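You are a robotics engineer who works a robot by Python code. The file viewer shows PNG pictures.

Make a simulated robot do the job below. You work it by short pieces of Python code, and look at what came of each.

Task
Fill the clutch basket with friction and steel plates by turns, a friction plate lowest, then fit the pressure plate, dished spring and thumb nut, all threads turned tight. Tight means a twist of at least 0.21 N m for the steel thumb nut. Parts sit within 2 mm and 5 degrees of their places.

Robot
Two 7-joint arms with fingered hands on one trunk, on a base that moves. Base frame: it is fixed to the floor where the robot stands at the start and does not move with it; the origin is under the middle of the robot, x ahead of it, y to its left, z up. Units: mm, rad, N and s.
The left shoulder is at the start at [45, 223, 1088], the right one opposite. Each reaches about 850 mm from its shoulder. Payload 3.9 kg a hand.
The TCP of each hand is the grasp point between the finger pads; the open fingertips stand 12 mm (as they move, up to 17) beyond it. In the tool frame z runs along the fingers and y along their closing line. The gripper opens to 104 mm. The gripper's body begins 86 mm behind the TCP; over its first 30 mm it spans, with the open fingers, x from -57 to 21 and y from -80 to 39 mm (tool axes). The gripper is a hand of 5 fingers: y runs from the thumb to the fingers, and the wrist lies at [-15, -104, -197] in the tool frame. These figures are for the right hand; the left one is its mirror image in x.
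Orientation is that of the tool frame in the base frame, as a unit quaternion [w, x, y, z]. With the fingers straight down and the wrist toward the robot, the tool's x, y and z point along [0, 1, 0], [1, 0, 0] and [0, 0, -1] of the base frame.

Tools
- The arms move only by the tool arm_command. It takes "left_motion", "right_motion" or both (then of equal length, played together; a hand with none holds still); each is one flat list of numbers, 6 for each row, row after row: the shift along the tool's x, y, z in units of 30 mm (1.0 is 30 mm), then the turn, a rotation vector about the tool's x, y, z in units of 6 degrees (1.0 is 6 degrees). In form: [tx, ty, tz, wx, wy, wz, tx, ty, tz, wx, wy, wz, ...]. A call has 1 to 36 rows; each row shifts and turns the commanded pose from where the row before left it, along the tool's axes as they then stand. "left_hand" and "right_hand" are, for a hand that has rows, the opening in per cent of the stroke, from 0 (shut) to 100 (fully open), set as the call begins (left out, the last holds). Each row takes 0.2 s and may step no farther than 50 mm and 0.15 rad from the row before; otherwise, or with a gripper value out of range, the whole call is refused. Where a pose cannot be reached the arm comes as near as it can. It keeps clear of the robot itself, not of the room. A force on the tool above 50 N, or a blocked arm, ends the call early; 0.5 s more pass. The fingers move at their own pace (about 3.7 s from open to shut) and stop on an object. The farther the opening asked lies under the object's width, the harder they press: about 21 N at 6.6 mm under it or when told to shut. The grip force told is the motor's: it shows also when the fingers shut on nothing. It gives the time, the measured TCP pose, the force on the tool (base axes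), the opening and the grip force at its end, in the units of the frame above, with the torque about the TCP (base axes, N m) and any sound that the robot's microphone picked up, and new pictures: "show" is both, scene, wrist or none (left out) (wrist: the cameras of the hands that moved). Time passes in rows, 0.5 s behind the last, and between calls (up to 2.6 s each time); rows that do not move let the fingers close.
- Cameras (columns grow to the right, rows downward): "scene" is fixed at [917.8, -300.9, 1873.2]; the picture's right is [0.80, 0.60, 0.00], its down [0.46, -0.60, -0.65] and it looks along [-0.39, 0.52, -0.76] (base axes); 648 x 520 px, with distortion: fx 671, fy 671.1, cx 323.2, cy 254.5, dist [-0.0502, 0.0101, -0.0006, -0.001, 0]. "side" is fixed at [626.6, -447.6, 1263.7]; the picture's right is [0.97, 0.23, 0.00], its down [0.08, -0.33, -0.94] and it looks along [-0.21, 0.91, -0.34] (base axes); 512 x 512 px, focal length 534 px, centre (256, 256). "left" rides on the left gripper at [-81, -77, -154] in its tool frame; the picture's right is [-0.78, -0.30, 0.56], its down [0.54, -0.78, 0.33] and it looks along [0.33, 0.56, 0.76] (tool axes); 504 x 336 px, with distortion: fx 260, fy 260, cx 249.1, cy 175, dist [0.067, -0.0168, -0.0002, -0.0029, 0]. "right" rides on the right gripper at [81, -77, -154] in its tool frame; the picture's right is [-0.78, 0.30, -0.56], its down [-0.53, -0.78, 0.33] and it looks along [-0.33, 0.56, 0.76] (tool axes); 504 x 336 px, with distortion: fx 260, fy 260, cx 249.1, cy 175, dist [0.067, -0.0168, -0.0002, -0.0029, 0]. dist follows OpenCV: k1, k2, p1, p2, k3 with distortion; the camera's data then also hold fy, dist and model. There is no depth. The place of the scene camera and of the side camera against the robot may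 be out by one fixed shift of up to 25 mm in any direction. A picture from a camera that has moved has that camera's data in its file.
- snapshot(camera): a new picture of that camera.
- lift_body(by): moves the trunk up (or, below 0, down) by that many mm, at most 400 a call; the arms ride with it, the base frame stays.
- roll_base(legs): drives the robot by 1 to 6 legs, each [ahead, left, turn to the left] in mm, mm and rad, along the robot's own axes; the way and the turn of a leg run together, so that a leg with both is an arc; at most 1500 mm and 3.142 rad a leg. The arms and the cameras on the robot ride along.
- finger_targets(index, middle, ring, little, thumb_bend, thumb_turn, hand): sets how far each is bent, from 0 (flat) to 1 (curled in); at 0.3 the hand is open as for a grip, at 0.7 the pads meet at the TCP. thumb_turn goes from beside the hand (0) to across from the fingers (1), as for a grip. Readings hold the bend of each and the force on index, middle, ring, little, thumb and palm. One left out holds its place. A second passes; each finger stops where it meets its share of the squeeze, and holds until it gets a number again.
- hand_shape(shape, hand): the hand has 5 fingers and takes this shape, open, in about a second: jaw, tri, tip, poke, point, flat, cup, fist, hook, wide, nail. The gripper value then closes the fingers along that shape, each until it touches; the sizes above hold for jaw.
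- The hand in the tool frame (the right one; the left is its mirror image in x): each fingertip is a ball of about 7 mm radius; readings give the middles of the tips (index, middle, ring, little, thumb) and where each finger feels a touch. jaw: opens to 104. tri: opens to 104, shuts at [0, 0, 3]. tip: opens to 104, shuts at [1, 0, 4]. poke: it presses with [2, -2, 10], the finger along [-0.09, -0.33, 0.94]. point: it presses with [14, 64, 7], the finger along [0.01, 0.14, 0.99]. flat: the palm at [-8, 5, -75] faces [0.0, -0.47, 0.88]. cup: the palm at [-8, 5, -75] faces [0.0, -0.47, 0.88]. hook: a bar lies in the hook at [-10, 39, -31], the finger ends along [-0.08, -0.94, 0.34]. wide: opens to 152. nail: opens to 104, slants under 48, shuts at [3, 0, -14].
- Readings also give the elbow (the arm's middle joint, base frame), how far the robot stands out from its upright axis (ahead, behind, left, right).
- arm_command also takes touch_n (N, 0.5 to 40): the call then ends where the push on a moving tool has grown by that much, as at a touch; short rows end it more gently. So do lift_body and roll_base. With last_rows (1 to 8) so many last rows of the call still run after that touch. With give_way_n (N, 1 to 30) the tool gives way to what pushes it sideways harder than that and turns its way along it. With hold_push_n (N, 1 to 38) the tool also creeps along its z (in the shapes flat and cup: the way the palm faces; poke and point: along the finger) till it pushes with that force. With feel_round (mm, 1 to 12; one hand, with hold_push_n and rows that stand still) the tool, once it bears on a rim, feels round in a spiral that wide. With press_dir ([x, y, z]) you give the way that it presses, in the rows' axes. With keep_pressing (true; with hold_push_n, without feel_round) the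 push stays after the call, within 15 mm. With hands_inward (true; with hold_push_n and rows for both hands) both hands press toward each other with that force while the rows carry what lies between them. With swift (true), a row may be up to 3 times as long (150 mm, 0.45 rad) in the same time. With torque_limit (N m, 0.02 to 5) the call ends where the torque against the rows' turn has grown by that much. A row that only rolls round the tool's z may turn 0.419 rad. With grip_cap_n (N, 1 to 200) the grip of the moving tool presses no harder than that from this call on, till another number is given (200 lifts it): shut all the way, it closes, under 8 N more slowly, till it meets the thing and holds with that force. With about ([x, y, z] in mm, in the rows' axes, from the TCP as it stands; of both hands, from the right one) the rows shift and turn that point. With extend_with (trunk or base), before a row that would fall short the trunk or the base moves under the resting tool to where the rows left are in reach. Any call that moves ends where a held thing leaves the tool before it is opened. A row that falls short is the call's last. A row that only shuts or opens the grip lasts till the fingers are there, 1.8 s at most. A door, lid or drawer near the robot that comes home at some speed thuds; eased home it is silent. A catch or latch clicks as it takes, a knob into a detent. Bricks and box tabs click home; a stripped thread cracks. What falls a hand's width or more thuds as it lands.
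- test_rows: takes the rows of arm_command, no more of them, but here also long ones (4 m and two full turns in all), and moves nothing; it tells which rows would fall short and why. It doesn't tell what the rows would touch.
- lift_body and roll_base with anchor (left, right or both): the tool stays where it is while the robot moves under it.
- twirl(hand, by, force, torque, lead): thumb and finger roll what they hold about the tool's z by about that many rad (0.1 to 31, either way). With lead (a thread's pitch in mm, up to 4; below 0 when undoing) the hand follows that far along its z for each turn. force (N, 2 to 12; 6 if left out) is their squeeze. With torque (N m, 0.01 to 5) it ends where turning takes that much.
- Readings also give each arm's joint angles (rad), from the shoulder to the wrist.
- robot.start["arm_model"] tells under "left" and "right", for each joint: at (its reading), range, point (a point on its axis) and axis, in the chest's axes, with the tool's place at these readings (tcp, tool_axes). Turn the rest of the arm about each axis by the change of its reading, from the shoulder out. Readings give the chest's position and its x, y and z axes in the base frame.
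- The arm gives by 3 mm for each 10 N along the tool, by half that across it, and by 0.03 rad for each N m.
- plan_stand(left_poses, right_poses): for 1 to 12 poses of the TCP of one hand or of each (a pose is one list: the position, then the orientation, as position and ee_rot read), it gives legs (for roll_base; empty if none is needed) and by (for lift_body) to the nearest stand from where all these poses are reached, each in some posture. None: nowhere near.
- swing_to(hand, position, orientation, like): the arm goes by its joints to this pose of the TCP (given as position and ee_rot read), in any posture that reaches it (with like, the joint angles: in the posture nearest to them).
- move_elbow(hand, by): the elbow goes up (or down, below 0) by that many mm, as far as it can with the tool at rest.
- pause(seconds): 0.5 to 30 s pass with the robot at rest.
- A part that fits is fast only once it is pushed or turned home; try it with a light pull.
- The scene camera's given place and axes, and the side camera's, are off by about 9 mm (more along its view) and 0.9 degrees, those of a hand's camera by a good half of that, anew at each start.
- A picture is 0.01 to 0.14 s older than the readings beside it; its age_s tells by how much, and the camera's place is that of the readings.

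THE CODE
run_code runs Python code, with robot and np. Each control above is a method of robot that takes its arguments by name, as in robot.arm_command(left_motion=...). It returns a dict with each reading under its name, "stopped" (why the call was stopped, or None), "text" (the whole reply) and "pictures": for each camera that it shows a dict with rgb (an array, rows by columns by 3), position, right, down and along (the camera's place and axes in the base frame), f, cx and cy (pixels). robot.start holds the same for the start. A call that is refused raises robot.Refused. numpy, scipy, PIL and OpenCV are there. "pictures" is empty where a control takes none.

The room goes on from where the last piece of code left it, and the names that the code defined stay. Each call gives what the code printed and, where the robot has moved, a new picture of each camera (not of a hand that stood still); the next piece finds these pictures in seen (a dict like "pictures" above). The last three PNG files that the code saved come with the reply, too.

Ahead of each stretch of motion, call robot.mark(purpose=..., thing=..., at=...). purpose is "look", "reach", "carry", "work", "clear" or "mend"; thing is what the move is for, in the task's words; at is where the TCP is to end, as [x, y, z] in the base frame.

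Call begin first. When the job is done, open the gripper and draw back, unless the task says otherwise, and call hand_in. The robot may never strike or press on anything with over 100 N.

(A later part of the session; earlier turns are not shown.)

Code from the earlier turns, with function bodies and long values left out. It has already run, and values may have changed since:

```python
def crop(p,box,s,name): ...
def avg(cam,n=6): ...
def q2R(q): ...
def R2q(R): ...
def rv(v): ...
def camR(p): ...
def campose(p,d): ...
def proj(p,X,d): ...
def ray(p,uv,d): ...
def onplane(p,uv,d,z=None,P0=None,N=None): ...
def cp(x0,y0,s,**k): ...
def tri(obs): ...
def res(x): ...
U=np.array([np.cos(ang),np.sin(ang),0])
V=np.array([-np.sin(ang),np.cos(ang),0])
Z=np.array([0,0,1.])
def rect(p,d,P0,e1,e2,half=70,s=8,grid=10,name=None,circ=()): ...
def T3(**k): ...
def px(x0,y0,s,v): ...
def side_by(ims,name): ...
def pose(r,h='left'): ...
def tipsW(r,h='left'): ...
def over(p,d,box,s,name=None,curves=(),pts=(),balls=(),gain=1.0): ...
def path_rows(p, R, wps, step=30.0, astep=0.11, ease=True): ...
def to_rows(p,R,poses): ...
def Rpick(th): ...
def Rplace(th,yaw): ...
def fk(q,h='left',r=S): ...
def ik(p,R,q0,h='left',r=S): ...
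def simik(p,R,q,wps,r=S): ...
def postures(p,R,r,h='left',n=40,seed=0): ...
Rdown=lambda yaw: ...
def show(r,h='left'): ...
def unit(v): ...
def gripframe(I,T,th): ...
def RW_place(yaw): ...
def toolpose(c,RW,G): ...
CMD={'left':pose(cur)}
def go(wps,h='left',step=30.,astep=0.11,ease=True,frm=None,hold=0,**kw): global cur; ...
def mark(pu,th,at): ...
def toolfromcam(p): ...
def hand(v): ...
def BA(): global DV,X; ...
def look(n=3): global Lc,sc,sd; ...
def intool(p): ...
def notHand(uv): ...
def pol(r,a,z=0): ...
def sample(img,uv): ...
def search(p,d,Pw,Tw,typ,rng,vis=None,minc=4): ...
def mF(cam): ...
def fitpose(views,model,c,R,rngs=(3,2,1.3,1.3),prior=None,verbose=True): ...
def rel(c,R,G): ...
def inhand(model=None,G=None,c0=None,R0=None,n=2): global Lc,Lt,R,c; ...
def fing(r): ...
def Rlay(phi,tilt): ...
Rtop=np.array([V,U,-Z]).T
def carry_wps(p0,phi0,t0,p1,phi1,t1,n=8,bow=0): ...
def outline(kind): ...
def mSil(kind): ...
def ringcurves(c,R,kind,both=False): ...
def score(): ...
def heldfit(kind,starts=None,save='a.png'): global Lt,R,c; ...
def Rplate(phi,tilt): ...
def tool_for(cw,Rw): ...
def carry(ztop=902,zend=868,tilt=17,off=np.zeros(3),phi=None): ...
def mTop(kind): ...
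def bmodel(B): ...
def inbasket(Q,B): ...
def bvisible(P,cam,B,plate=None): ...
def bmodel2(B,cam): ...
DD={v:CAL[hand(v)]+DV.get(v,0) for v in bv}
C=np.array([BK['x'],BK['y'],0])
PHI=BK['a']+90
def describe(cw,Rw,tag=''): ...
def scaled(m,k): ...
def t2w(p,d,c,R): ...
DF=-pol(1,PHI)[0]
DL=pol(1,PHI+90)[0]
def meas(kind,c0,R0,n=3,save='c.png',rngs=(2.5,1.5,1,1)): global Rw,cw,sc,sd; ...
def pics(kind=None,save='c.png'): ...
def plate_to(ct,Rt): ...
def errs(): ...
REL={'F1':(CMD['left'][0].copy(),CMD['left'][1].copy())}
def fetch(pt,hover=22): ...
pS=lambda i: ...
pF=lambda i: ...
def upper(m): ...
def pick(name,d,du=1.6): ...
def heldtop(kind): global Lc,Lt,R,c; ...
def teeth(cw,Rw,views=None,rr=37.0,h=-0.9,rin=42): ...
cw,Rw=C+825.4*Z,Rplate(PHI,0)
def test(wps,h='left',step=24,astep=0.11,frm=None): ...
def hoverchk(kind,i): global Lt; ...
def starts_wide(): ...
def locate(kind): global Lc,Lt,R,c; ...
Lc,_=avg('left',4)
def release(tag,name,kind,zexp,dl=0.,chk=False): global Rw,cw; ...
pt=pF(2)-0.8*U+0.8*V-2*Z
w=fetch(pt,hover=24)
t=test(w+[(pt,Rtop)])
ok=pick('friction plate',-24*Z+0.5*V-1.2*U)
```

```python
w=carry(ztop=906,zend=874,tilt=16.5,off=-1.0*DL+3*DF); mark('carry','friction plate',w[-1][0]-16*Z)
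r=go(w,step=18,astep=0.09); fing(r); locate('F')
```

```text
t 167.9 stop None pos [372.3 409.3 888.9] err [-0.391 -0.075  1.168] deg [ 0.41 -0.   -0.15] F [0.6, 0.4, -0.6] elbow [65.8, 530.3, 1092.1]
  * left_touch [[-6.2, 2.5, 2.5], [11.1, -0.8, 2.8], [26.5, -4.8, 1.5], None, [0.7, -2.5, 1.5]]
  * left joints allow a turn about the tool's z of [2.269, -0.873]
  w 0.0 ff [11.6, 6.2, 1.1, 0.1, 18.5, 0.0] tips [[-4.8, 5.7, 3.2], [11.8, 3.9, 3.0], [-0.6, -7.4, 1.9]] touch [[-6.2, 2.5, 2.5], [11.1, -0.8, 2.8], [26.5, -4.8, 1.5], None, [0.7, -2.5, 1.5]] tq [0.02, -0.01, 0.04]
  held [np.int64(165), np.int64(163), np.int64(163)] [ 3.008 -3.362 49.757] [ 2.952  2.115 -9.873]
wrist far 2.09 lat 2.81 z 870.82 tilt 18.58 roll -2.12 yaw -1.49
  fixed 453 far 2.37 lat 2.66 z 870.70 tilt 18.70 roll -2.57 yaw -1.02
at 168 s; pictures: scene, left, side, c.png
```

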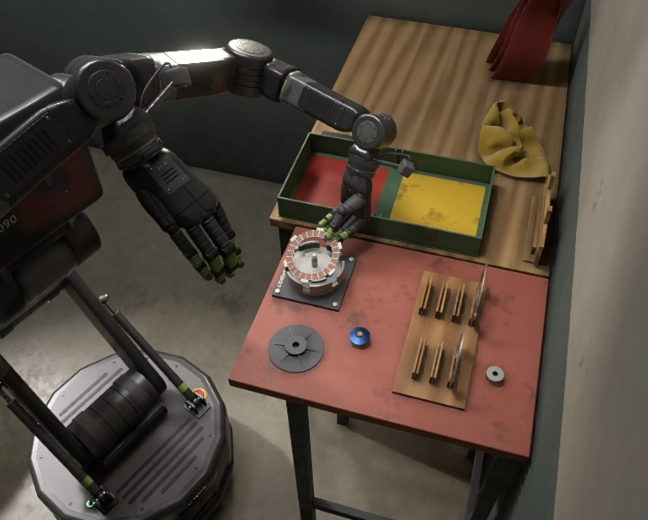

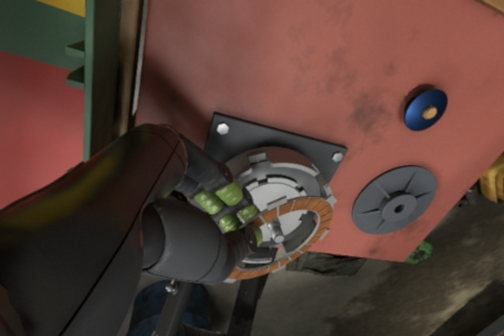

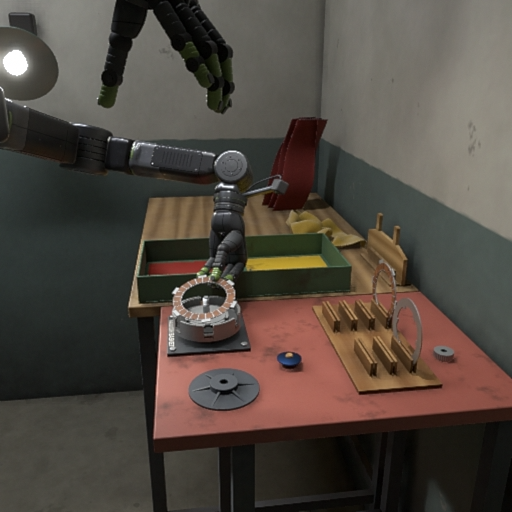

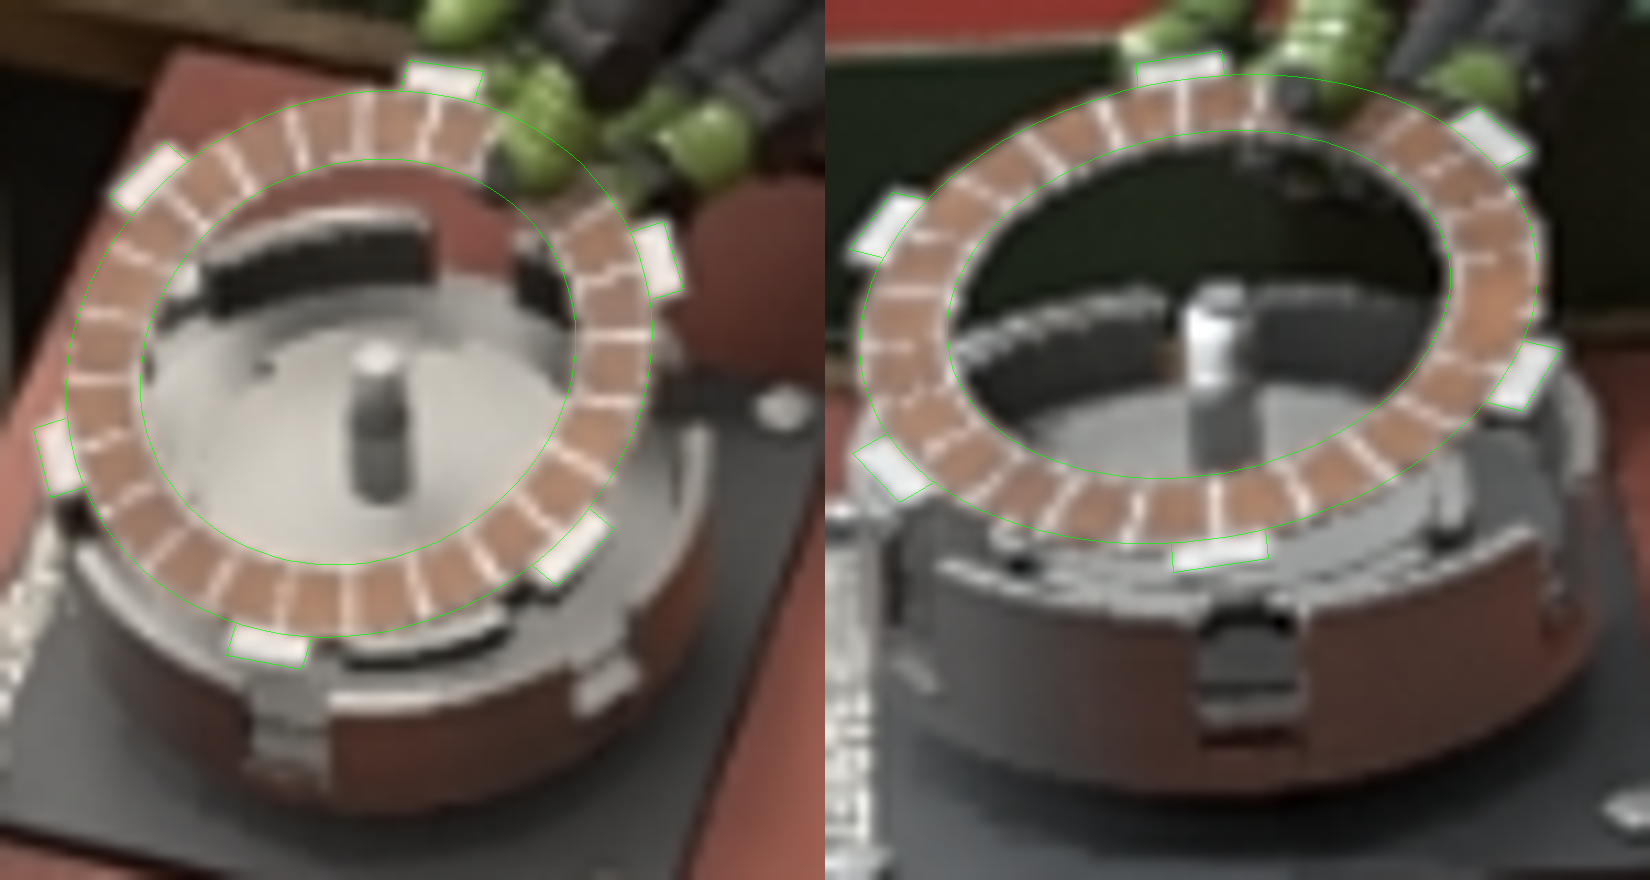

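```python
def seatF(zend=857,tilt=18):
    ct=C+2.2*DF+865.3*Z; w1=plate_to(ct,Rplate(PHI,tilt))
    r=go([w1],step=3,astep=0.03); fing(r); meas('F',ct,Rplate(PHI,tilt),save=None)
    f_,l_,y_=errs()
    if abs(l_)>2 or abs(y_)>2 or score()<380: pics('F'); return
    ct=C+2.0*DF+zend*Z; w1=plate_to(C+2.0*DF+863.8*Z,Rplate(PHI,tilt)); w2=plate_to(ct,Rplate(PHI,tilt))
    r=go([w1,w2],step=3,astep=0.025,touch_n=3); fing(r); meas('F',ct,Rplate(PHI,tilt))
seatF()
```

```text
t 169.3 stop None pos [372.2 410.2 882.6] err [-1.876  0.637  0.712] deg [ 0.2   0.14 -0.28] F [0.1, 0.0, -0.7] elbow [62.1, 527.9, 1093.3]
  * left_touch [[-1.6, 1.5, 3.3], [10.5, 0.3, 3.1], [26.0, -4.0, 1.6], None, [0.9, -1.5, 1.5]]
  * left joints allow a turn about the tool's z of [2.269, -1.047]
  w 0.0 ff [13.0, 5.8, 0.4, 0.0, 17.9, 0.1] tips [[-1.5, 5.9, 2.6], [10.4, 3.6, 3.9], [-0.6, -7.4, 1.9]] touch [[-1.6, 1.5, 3.3], [10.5, 0.3, 3.1], [26.0, -4.0, 1.6], None, [0.9, -1.5, 1.5]] tq [0.02, -0.05, -0.01]
  fixed 468 far 1.31 lat -1.13 z 865.41 tilt 17.85 roll -2.50 yaw 2.27
at 169 s; pictures: scene, left, side, c.png
```

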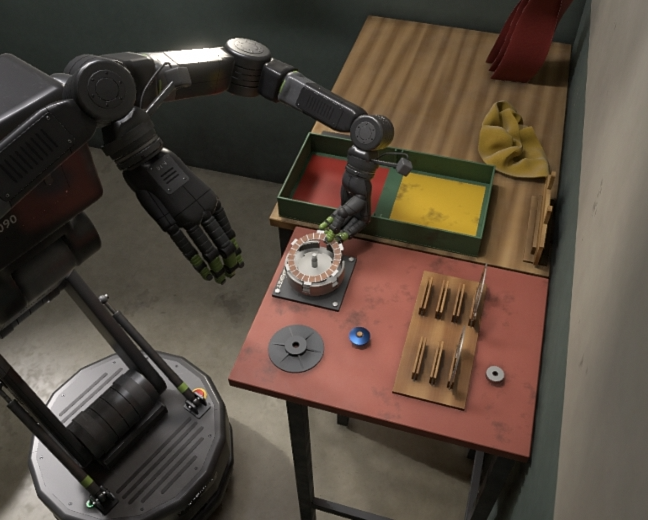

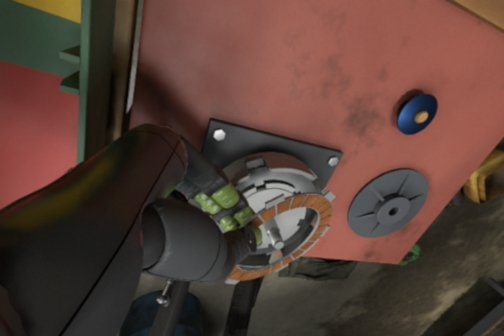

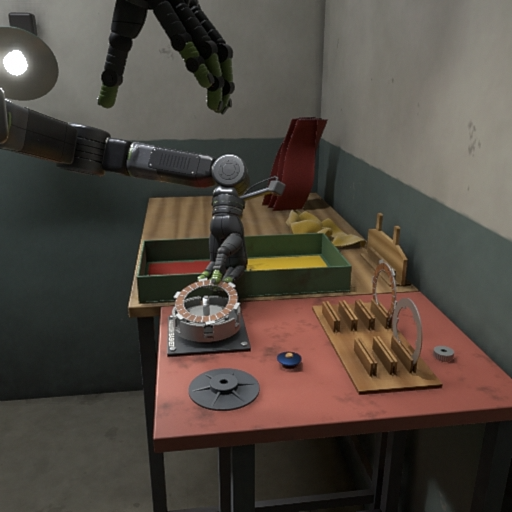

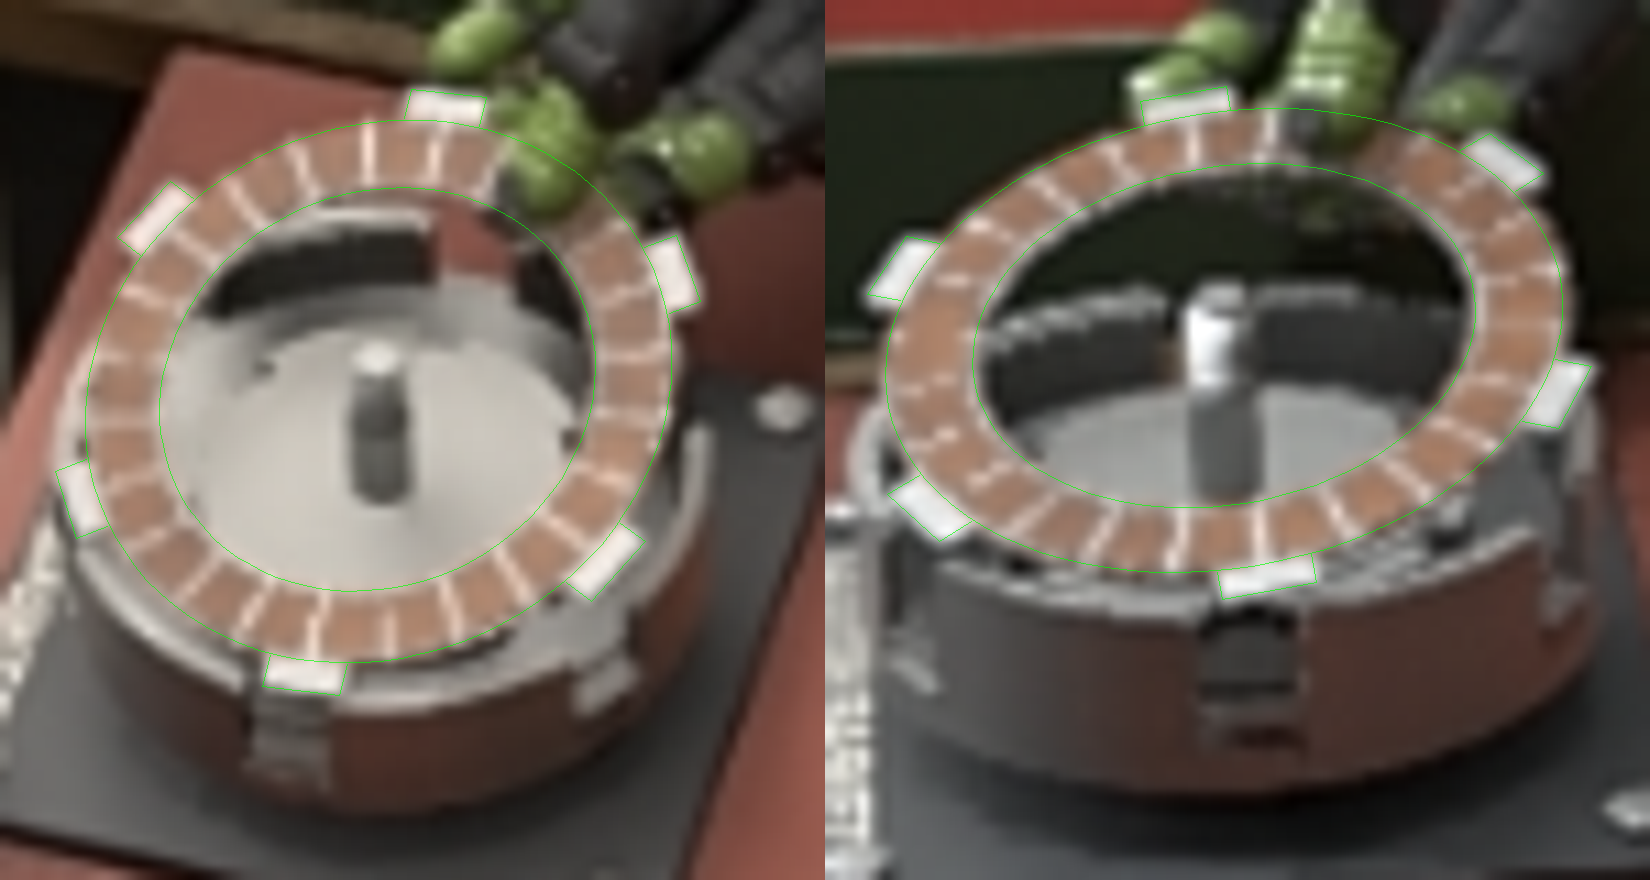

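```python
meas('F',cw,Rw,save=None)
ct=C+2.2*DF+865*Z; w1=plate_to(ct,rv(DF*np.radians(1.2))@Rplate(PHI,18)); describe(ct,rv(DF*np.radians(1.2))@Rplate(PHI,18),'aim')
r=go([w1],step=3,astep=0.02); fing(r); meas('F',ct,Rplate(PHI,18))
f_,l_,y_=errs()
if abs(l_-np.radians(y_)*50)<1.8 and score()>380:
    ct=C+2.0*DF+857*Z; Rt=rv(DF*np.radians(1.0))@Rplate(PHI,18); w1=plate_to(C+2.0*DF+863.5*Z,Rt); w2=plate_to(ct,Rt)
    r=go([w1,w2],step=3,astep=0.025,touch_n=3); fing(r); meas('F',ct,Rt)
```

```text
fixed 463 far 1.30 lat -1.15 z 865.42 tilt 17.84 roll -2.45 yaw 2.25
aim far 2.20 lat -0.00 z 865.00 tilt 18.00 roll 1.14 yaw 0.19
t 171.0 stop None pos [374. 410. 882.] err [0.    1.431 0.355] deg [ 0.42 -0.08 -0.22] F [0.1, -0.3, -0.4] elbow [55.6, 526.4, 1092.8]
  * left_touch [[-5.7, 1.7, 2.6], [10.3, -1.0, 2.5], [25.7, -4.7, 0.5], None, [0.4, -2.0, 2.0]]
  * left joints allow a turn about the tool's z of [2.094, -1.047]
  w 0.0 ff [14.1, 4.4, 2.4, 0.1, 20.7, 0.0] tips [[-5.4, 6.7, 3.2], [10.4, 3.6, 3.9], [-0.6, -7.4, 1.9]] touch [[-5.7, 1.7, 2.6], [10.3, -1.0, 2.5], [25.7, -4.7, 0.5], None, [0.4, -2.0, 2.0]] tq [0.01, -0.01, 0.0]
  fixed 445 far 1.85 lat -1.83 z 865.05 tilt 17.99 roll 1.80 yaw 0.89
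at 171 s; pictures: scene, left, side, c.png
```

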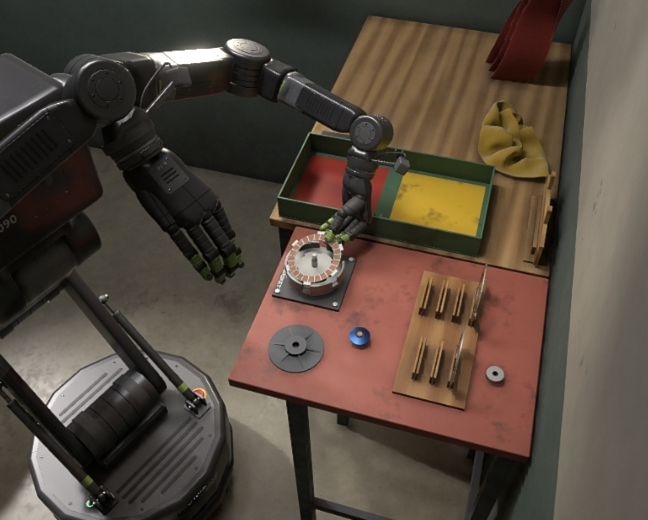

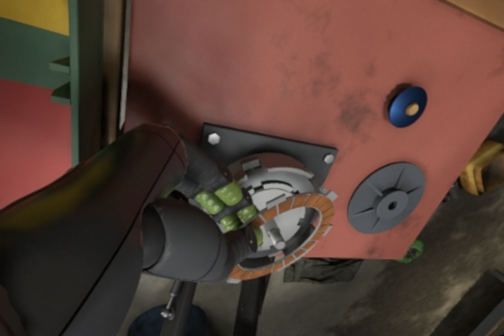

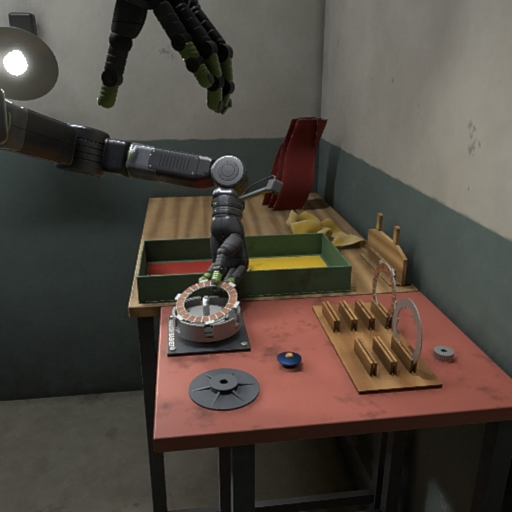

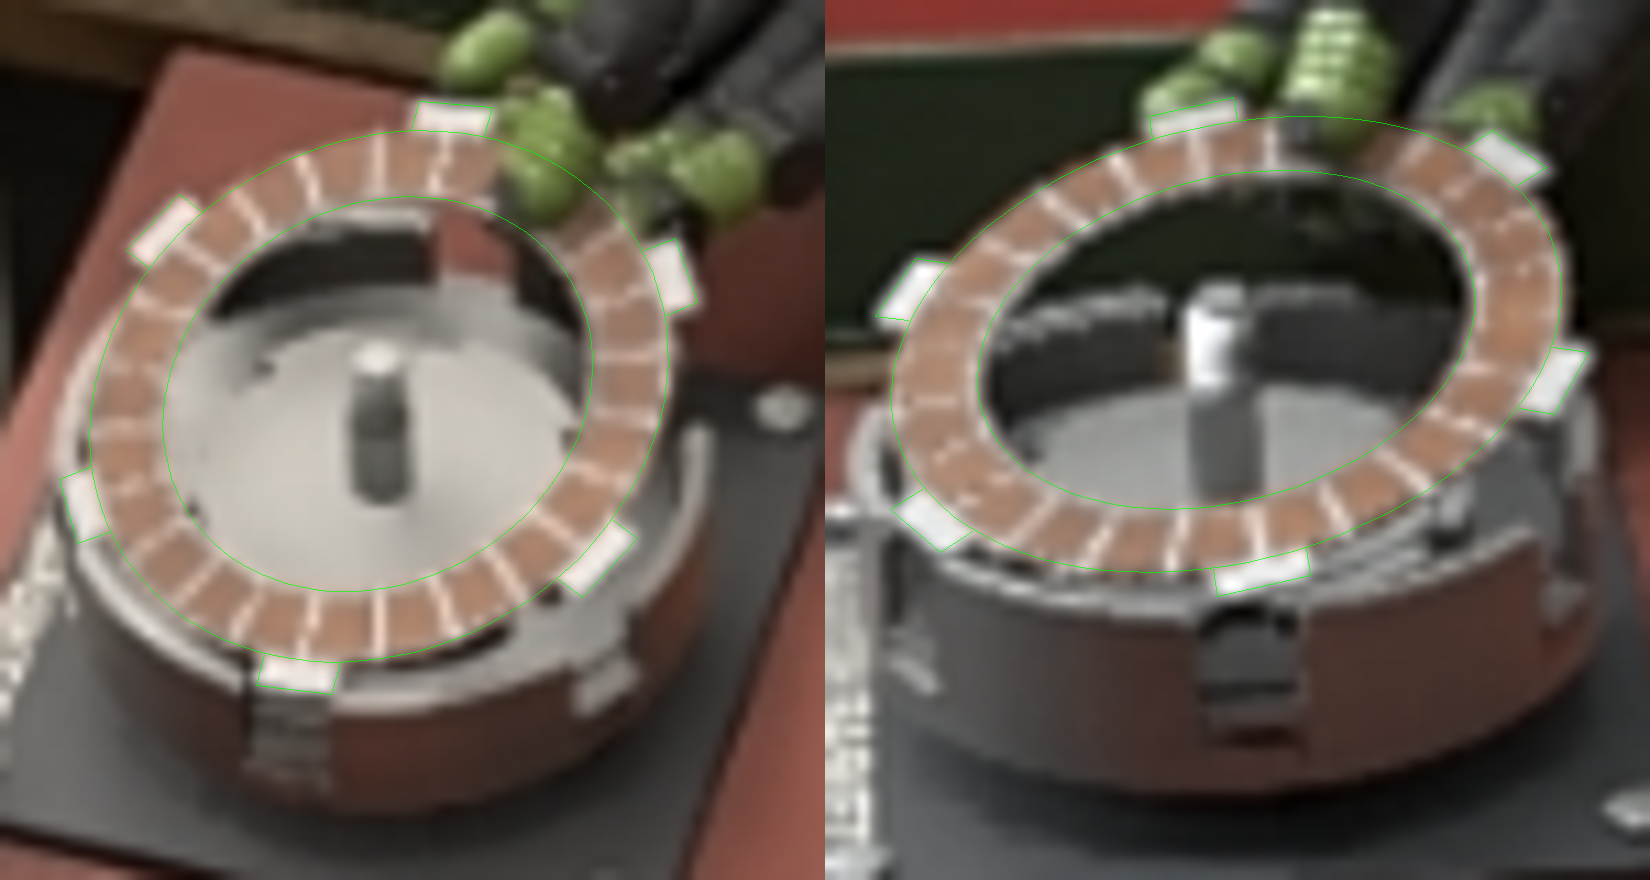

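```python
ct=C+2.0*DF+857*Z; Rt=Rplate(PHI,18); w1=plate_to(C+2.0*DF+864.8*Z,Rt); w2=plate_to(ct,Rt)
r=go([w1,w2],step=2.5,astep=0.015,touch_n=3); fing(r); meas('F',ct,Rt)
```

```text
t 172.8 stop None pos [374.6 408.9 875.3] err [1.383 0.367 1.713] deg [ 0.06 -0.14 -0.07] F [-0.1, 0.8, -0.6] elbow [67.1, 525.9, 1083.9]
  * left_touch [[-4.7, 1.5, 2.6], [8.9, -1.1, 3.2], [26.9, -4.5, 0.4], None, [0.8, -1.6, 2.1]]
  * left joints allow a turn about the tool's z of [2.094, -1.047]
  w 0.0 ff [12.2, 5.2, 2.1, 0.0, 19.3, 0.1] tips [[-3.6, 5.3, 2.7], [10.2, 4.2, 4.6], [-0.6, -7.4, 1.9]] touch [[-4.7, 1.5, 2.6], [8.9, -1.1, 3.2], [26.9, -4.5, 0.4], None, [0.8, -1.6, 2.1]] tq [0.01, -0.01, -0.03]
  fixed 439 far 2.51 lat -0.71 z 857.36 tilt 17.85 roll -1.06 yaw 0.17
at 173 s; pictures: scene, left, side, c.png
```

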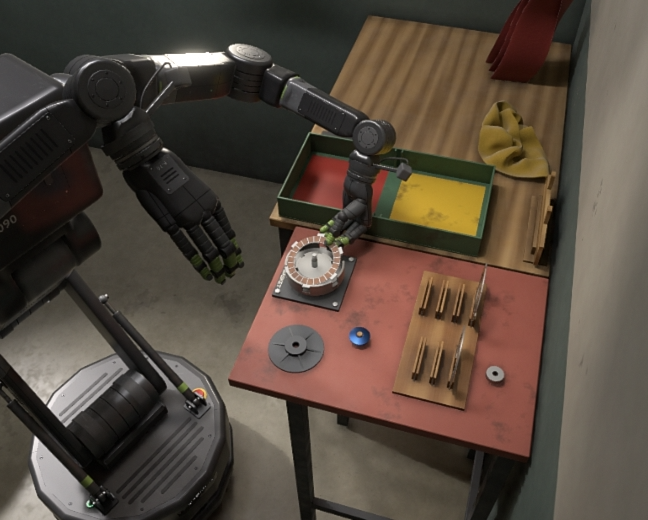

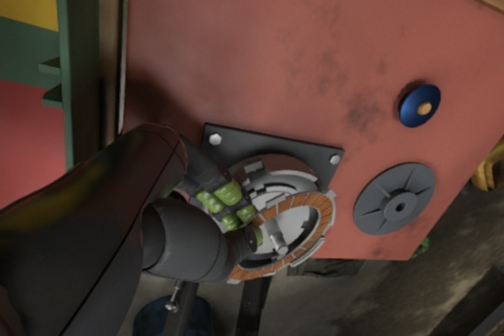

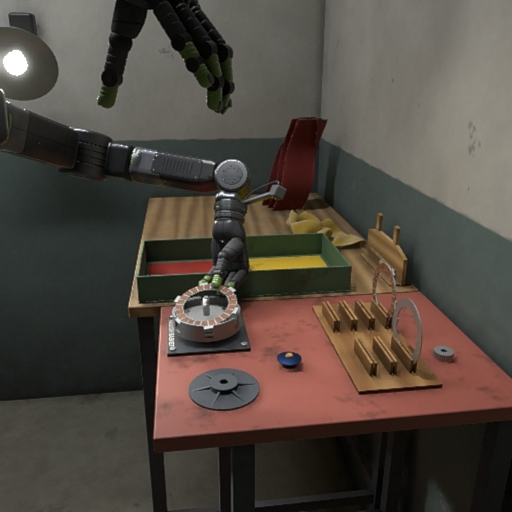

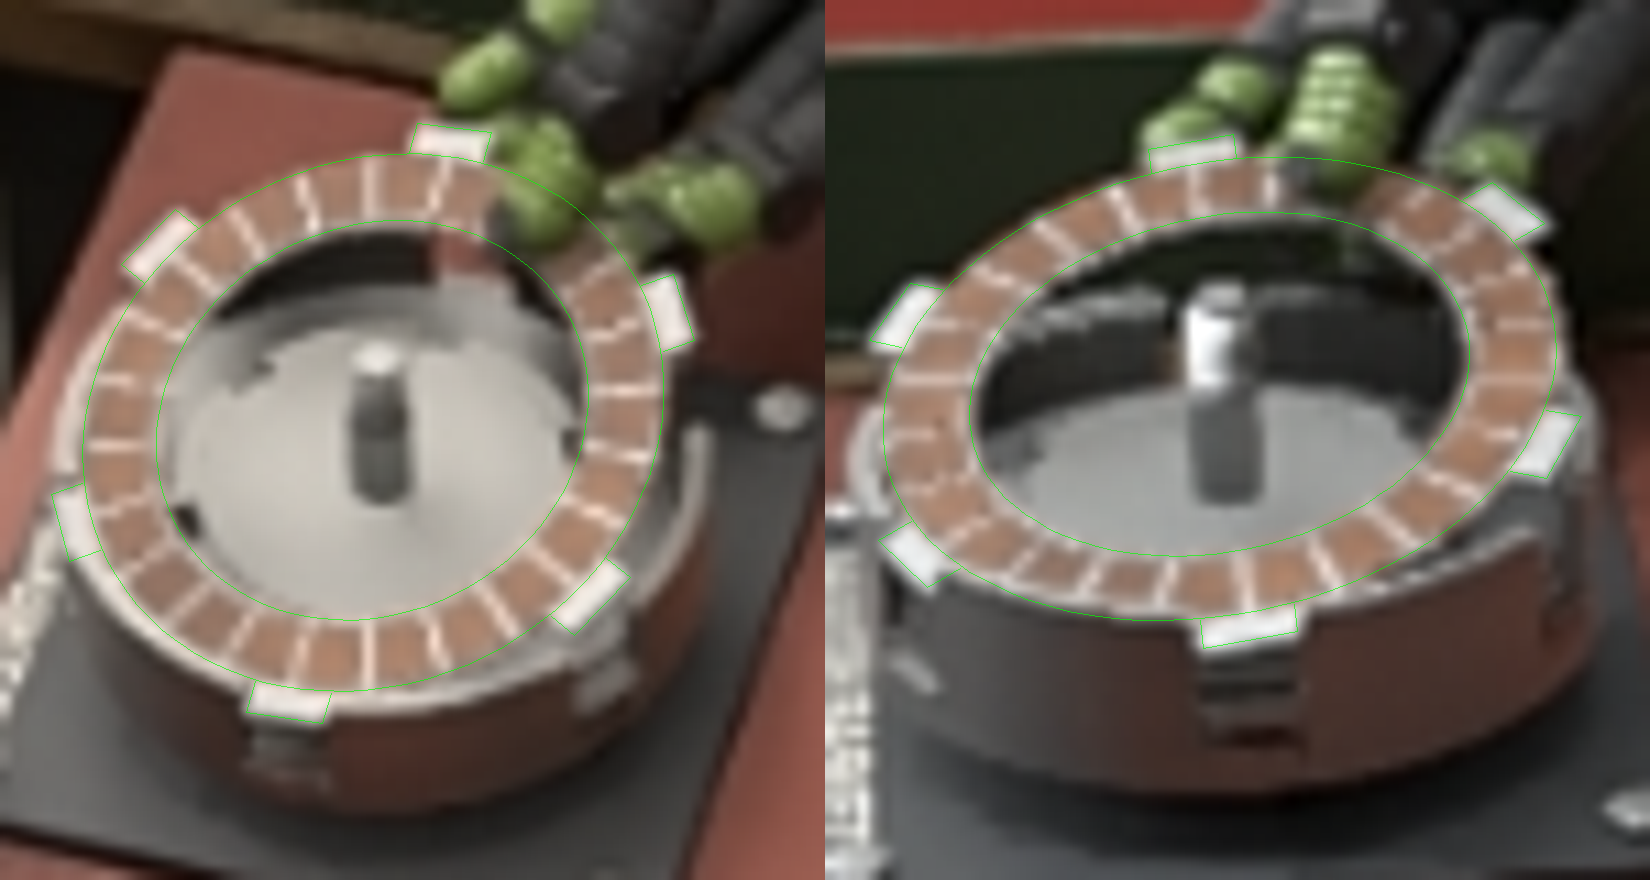

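```python
release('F3','friction plate','F',832.7,dl=0.6)
```

```text
w 11.6 ff [0.2, 0.1, 0.1, 0.1, 0.0, 0.0] tips [[-3.6, 5.3, 2.7], [10.2, 4.2, 4.6], [0.5, -19.9, 2.0]] touch None tq [0.02, 0.0, -0.01]
t 175.7 stop None pos [376.2 432.1 872.6] err [-0.138 -0.236  2.013] deg [ 0.33 -0.14 -0.21] F [0.8, -1.6, 2.6] elbow [72.7, 522.2, 1082.1]
  * left_touch [None, None, [33.8, 36.0, -75.6], None, None]
  * left joints allow a turn about the tool's z of [1.92, -0.873]
  w 11.7 ff [0.0, 0.0, 2.7, 0.0, 0.1, 0.1] tips [[-3.6, 5.3, 2.7], [10.2, 4.2, 4.6], [1.1, -19.5, 2.5]] touch [None, None, [33.8, 36.0, -75.6], None, None] tq [0.18, -0.01, 0.0]
at 176 s; pictures: scene, left, side, c.png, a.png
```

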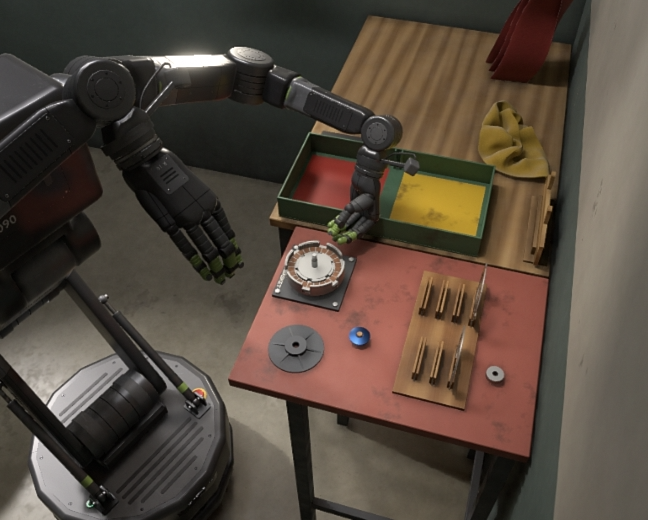

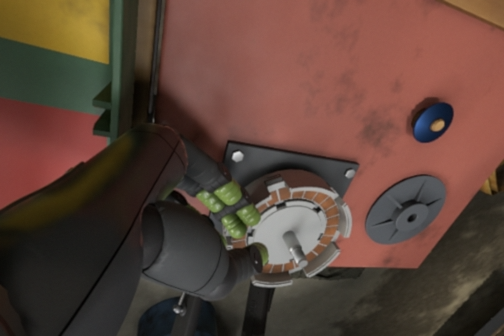

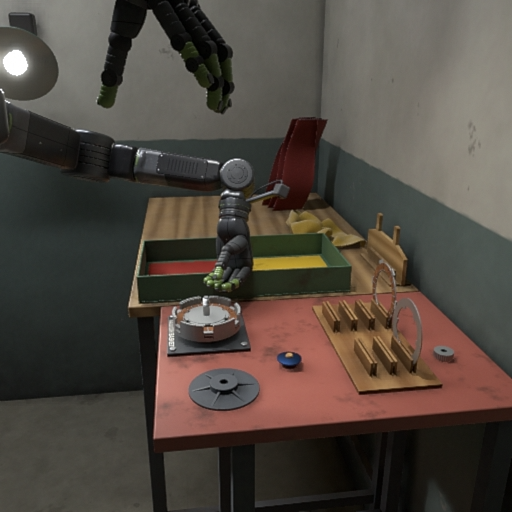

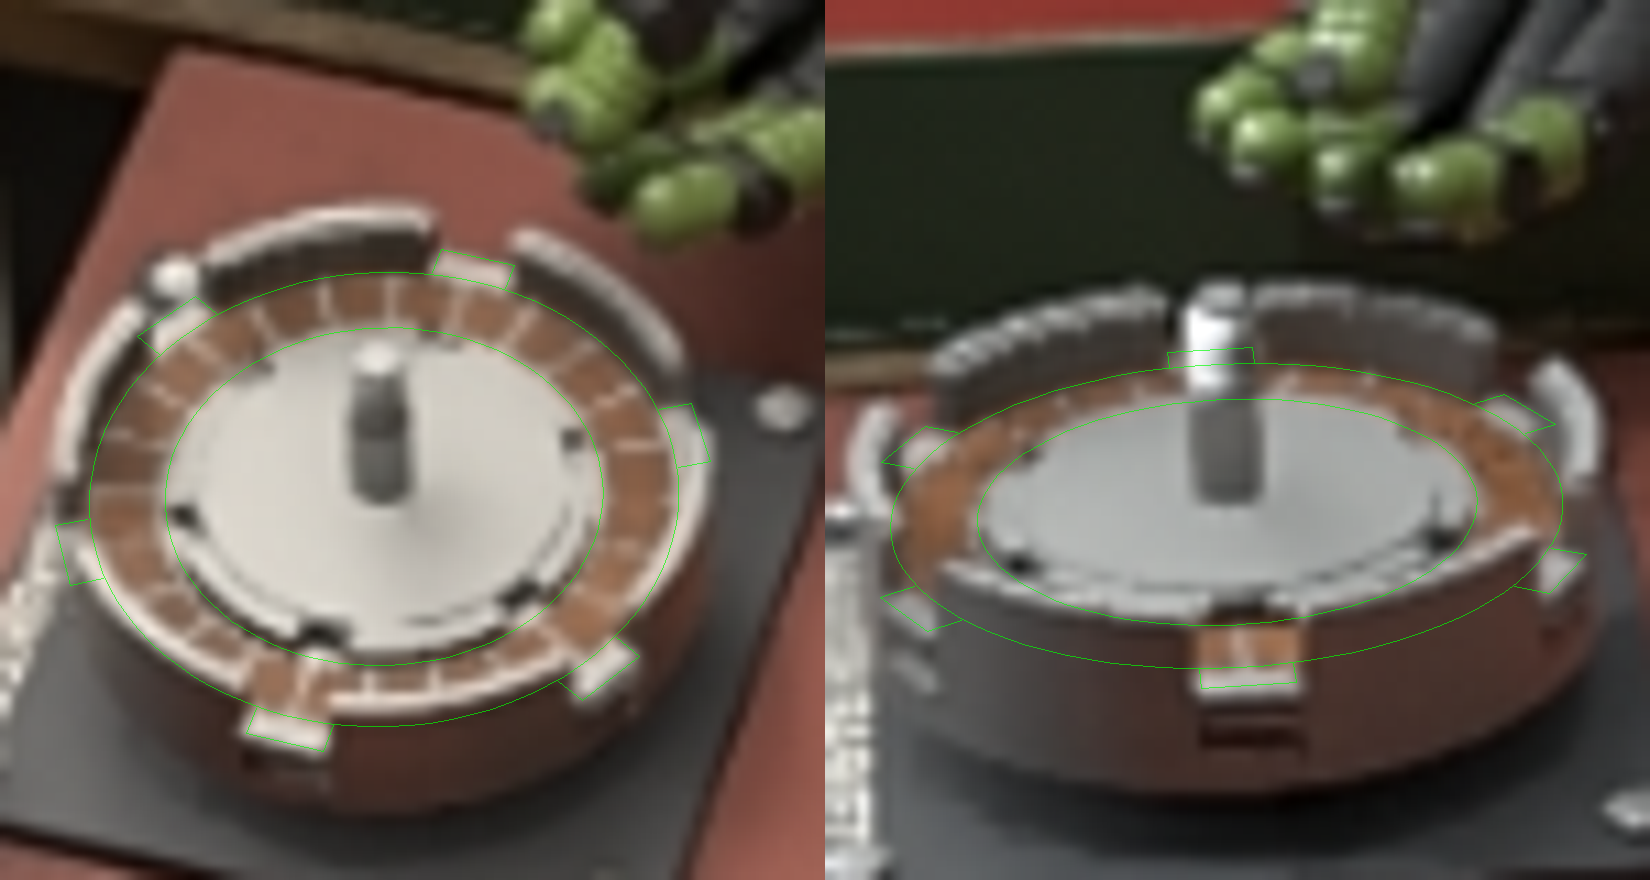

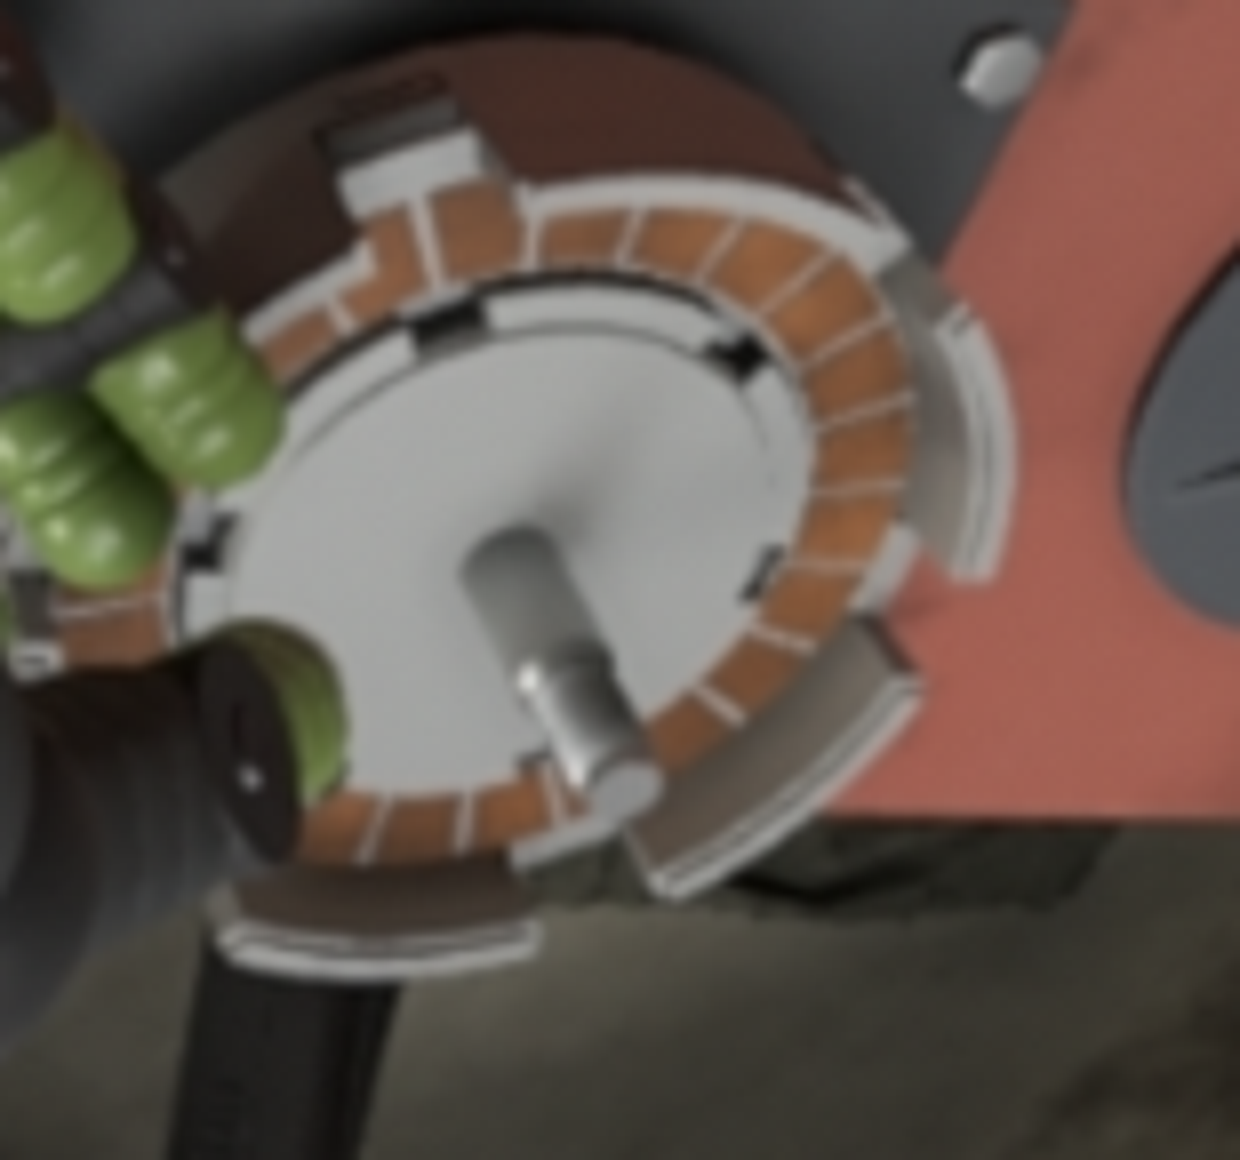

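```python
pt=pS(2)+0.4*U+1.5*V-4*Z
w=fetch(pt,hover=23); t=test(w+[(pt,Rtop)])
if 'every row' in t['text']:
    mark('reach','steel plate',pt)
    r=go(w,step=24,astep=0.11,left_hand=8.5); fing(r); hoverchk('S',2)
```

```text
every row is in reach
left fingertips at the last pose, as now bent (base frame): [[712.0, 339.0, 907.0], [705.0, 352.0, 906.0], [695.0, 367.0, 910.0], [692.0, 382.0, 922.0], [686.0, 335.0, 906.0]]
t 180.0 stop None pos [705.7 340.8 934.4] err [ 0.286 -0.941  2.5  ] deg [ 0.09 -0.06 -0.12] F [-0.2, 0.2, 0.3] elbow [301.3, 355.0, 1107.0]
  * left joints allow a turn about the tool's z of [0.698, -0.698]
  w 13.1 ff [0.1, 0.0, 0.1, 0.0, 0.0, 0.0] tips [[-5.8, 12.3, 3.7], [10.9, 15.0, 3.8], [0.1, -15.0, 2.5]] touch None tq [-0.02, 0.0, -0.01]
pred [ 1.662  1.055 75.363]
  rack 120 [ 4.324  1.289 82.983] top [ 4.508  3.264 36.025] [ 2.408 -0.24   0.727]
  rack 117 [ 3.818  0.361 79.782] top [ 4.776  2.203 32.828] [ 2.236 -1.186  0.946]
  rack 116 [ 3.71  -0.012 79.07 ] top [ 4.716  1.765 32.115] [ 2.16  -1.239  0.658]
tips UVZ [[793.4  57.4 930.7]
 [796.2  74.1 930.6]
 [795.   91.2 934.5]
 [796.8 106.4 946.6]
 [766.1  63.4 931.9]]
at 180 s; pictures: scene, left, side, c.png
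```

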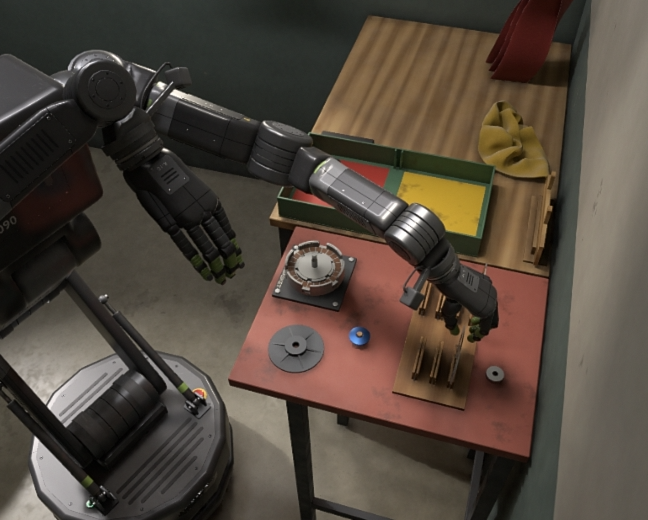

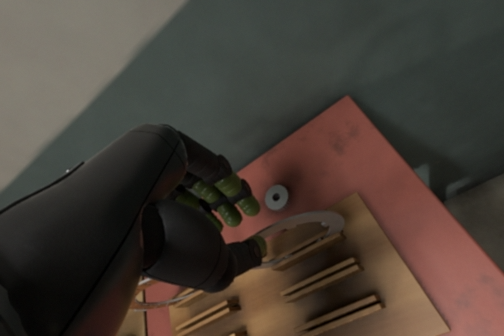

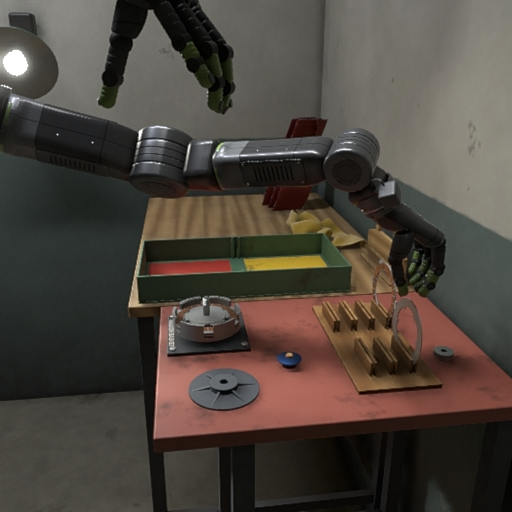

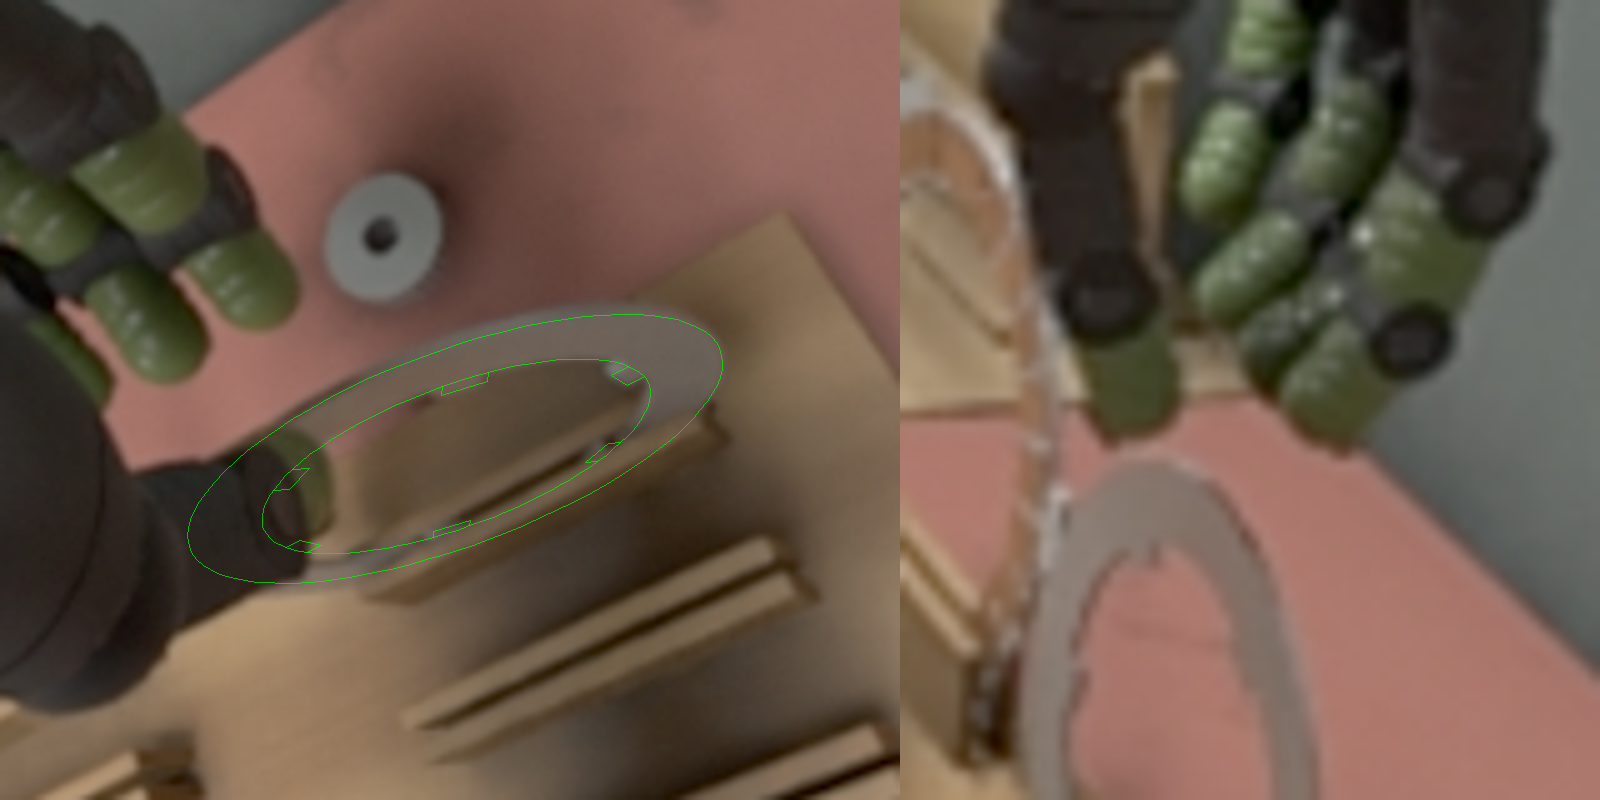

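```python
NUTV=[Lc]
ok=pick('steel plate',-25*Z+0.5*V-0.8*U); print(ok)
look(3); NUTV.append(Lc); heldfit('S',starts_wide())
```

```text
t 181.7 stop None pos [704.1 341.5 906.9] err [-0.387 -0.419 -0.   ] deg [ 0.06  0.09 -0.12] F [-0.4, -0.5, 0.0] elbow [299.6, 353.3, 1101.8]
  * left joints allow a turn about the tool's z of [0.698, -0.698]
  w 13.1 ff [0.0, 0.0, 0.0, 0.1, 0.0, 0.0] tips [[-5.8, 12.3, 3.7], [10.9, 15.0, 3.8], [0.1, -15.0, 2.5]] touch None tq [0.0, -0.03, -0.02]
t 183.2 stop None pos [705.9 341.7 907.2] err [-0.079 -0.796  0.3  ] deg [ 0.09 -0.06 -0.12] F [-0.05, 0.0, 0.33] elbow [301.6, 352.7, 1100.4]
  * left_touch [[-8.6, 0.0, 4.2], [10.0, 0.0, 3.3], [25.1, 0.4, 3.3], None, [-0.8, -1.4, 2.7]]
  * left joints allow a turn about the tool's z of [0.698, -0.524]
  w 0.0 ff [12.1, 4.9, 2.9, 0.1, 19.4, 0.1] tips [[-8.0, 4.8, 4.5], [10.0, 4.9, 2.8], [-0.4, -6.9, 2.3]] touch [[-8.6, 0.0, 4.2], [10.0, 0.0, 3.3], [25.1, 0.4, 3.3], None, [-0.8, -1.4, 2.7]] tq [0.03, -0.03, -0.07]
t 184.9 stop None pos [706.9 341.7 941.4] err [ 0.921 -0.796  1.5  ] deg [ 0.09 -0.06 -0.12] F [0.7, -0.8, -0.7] elbow [299.3, 354.5, 1115.2]
  * left_touch [[-7.1, 0.3, 4.5], [9.8, -0.5, 3.2], [24.5, -0.4, 3.4], None, [-1.2, -1.5, 2.5]]
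  * left joints allow a turn about the tool's z of [0.698, -0.698]
  w 0.0 ff [13.0, 4.7, 2.3, 0.1, 19.4, 0.1] tips [[-8.0, 4.8, 4.5], [10.0, 4.9, 2.8], [-0.4, -6.9, 2.3]] touch [[-7.1, 0.3, 4.5], [9.8, -0.5, 3.2], [24.5, -0.4, 3.4], None, [-1.2, -1.5, 2.5]] tq [-0.01, -0.01, -0.03]
True
  held 156 [-1.588 -6.431 47.202] [ 7.312 -2.438 -2.951]
  held 155 [-1.606 -6.446 47.156] [ 7.304 -2.456 -2.957]
  held 155 [-1.615 -6.451 47.129] [ 7.306 -2.436 -2.959]
at 185 s; pictures: scene, left, side, a.png
```

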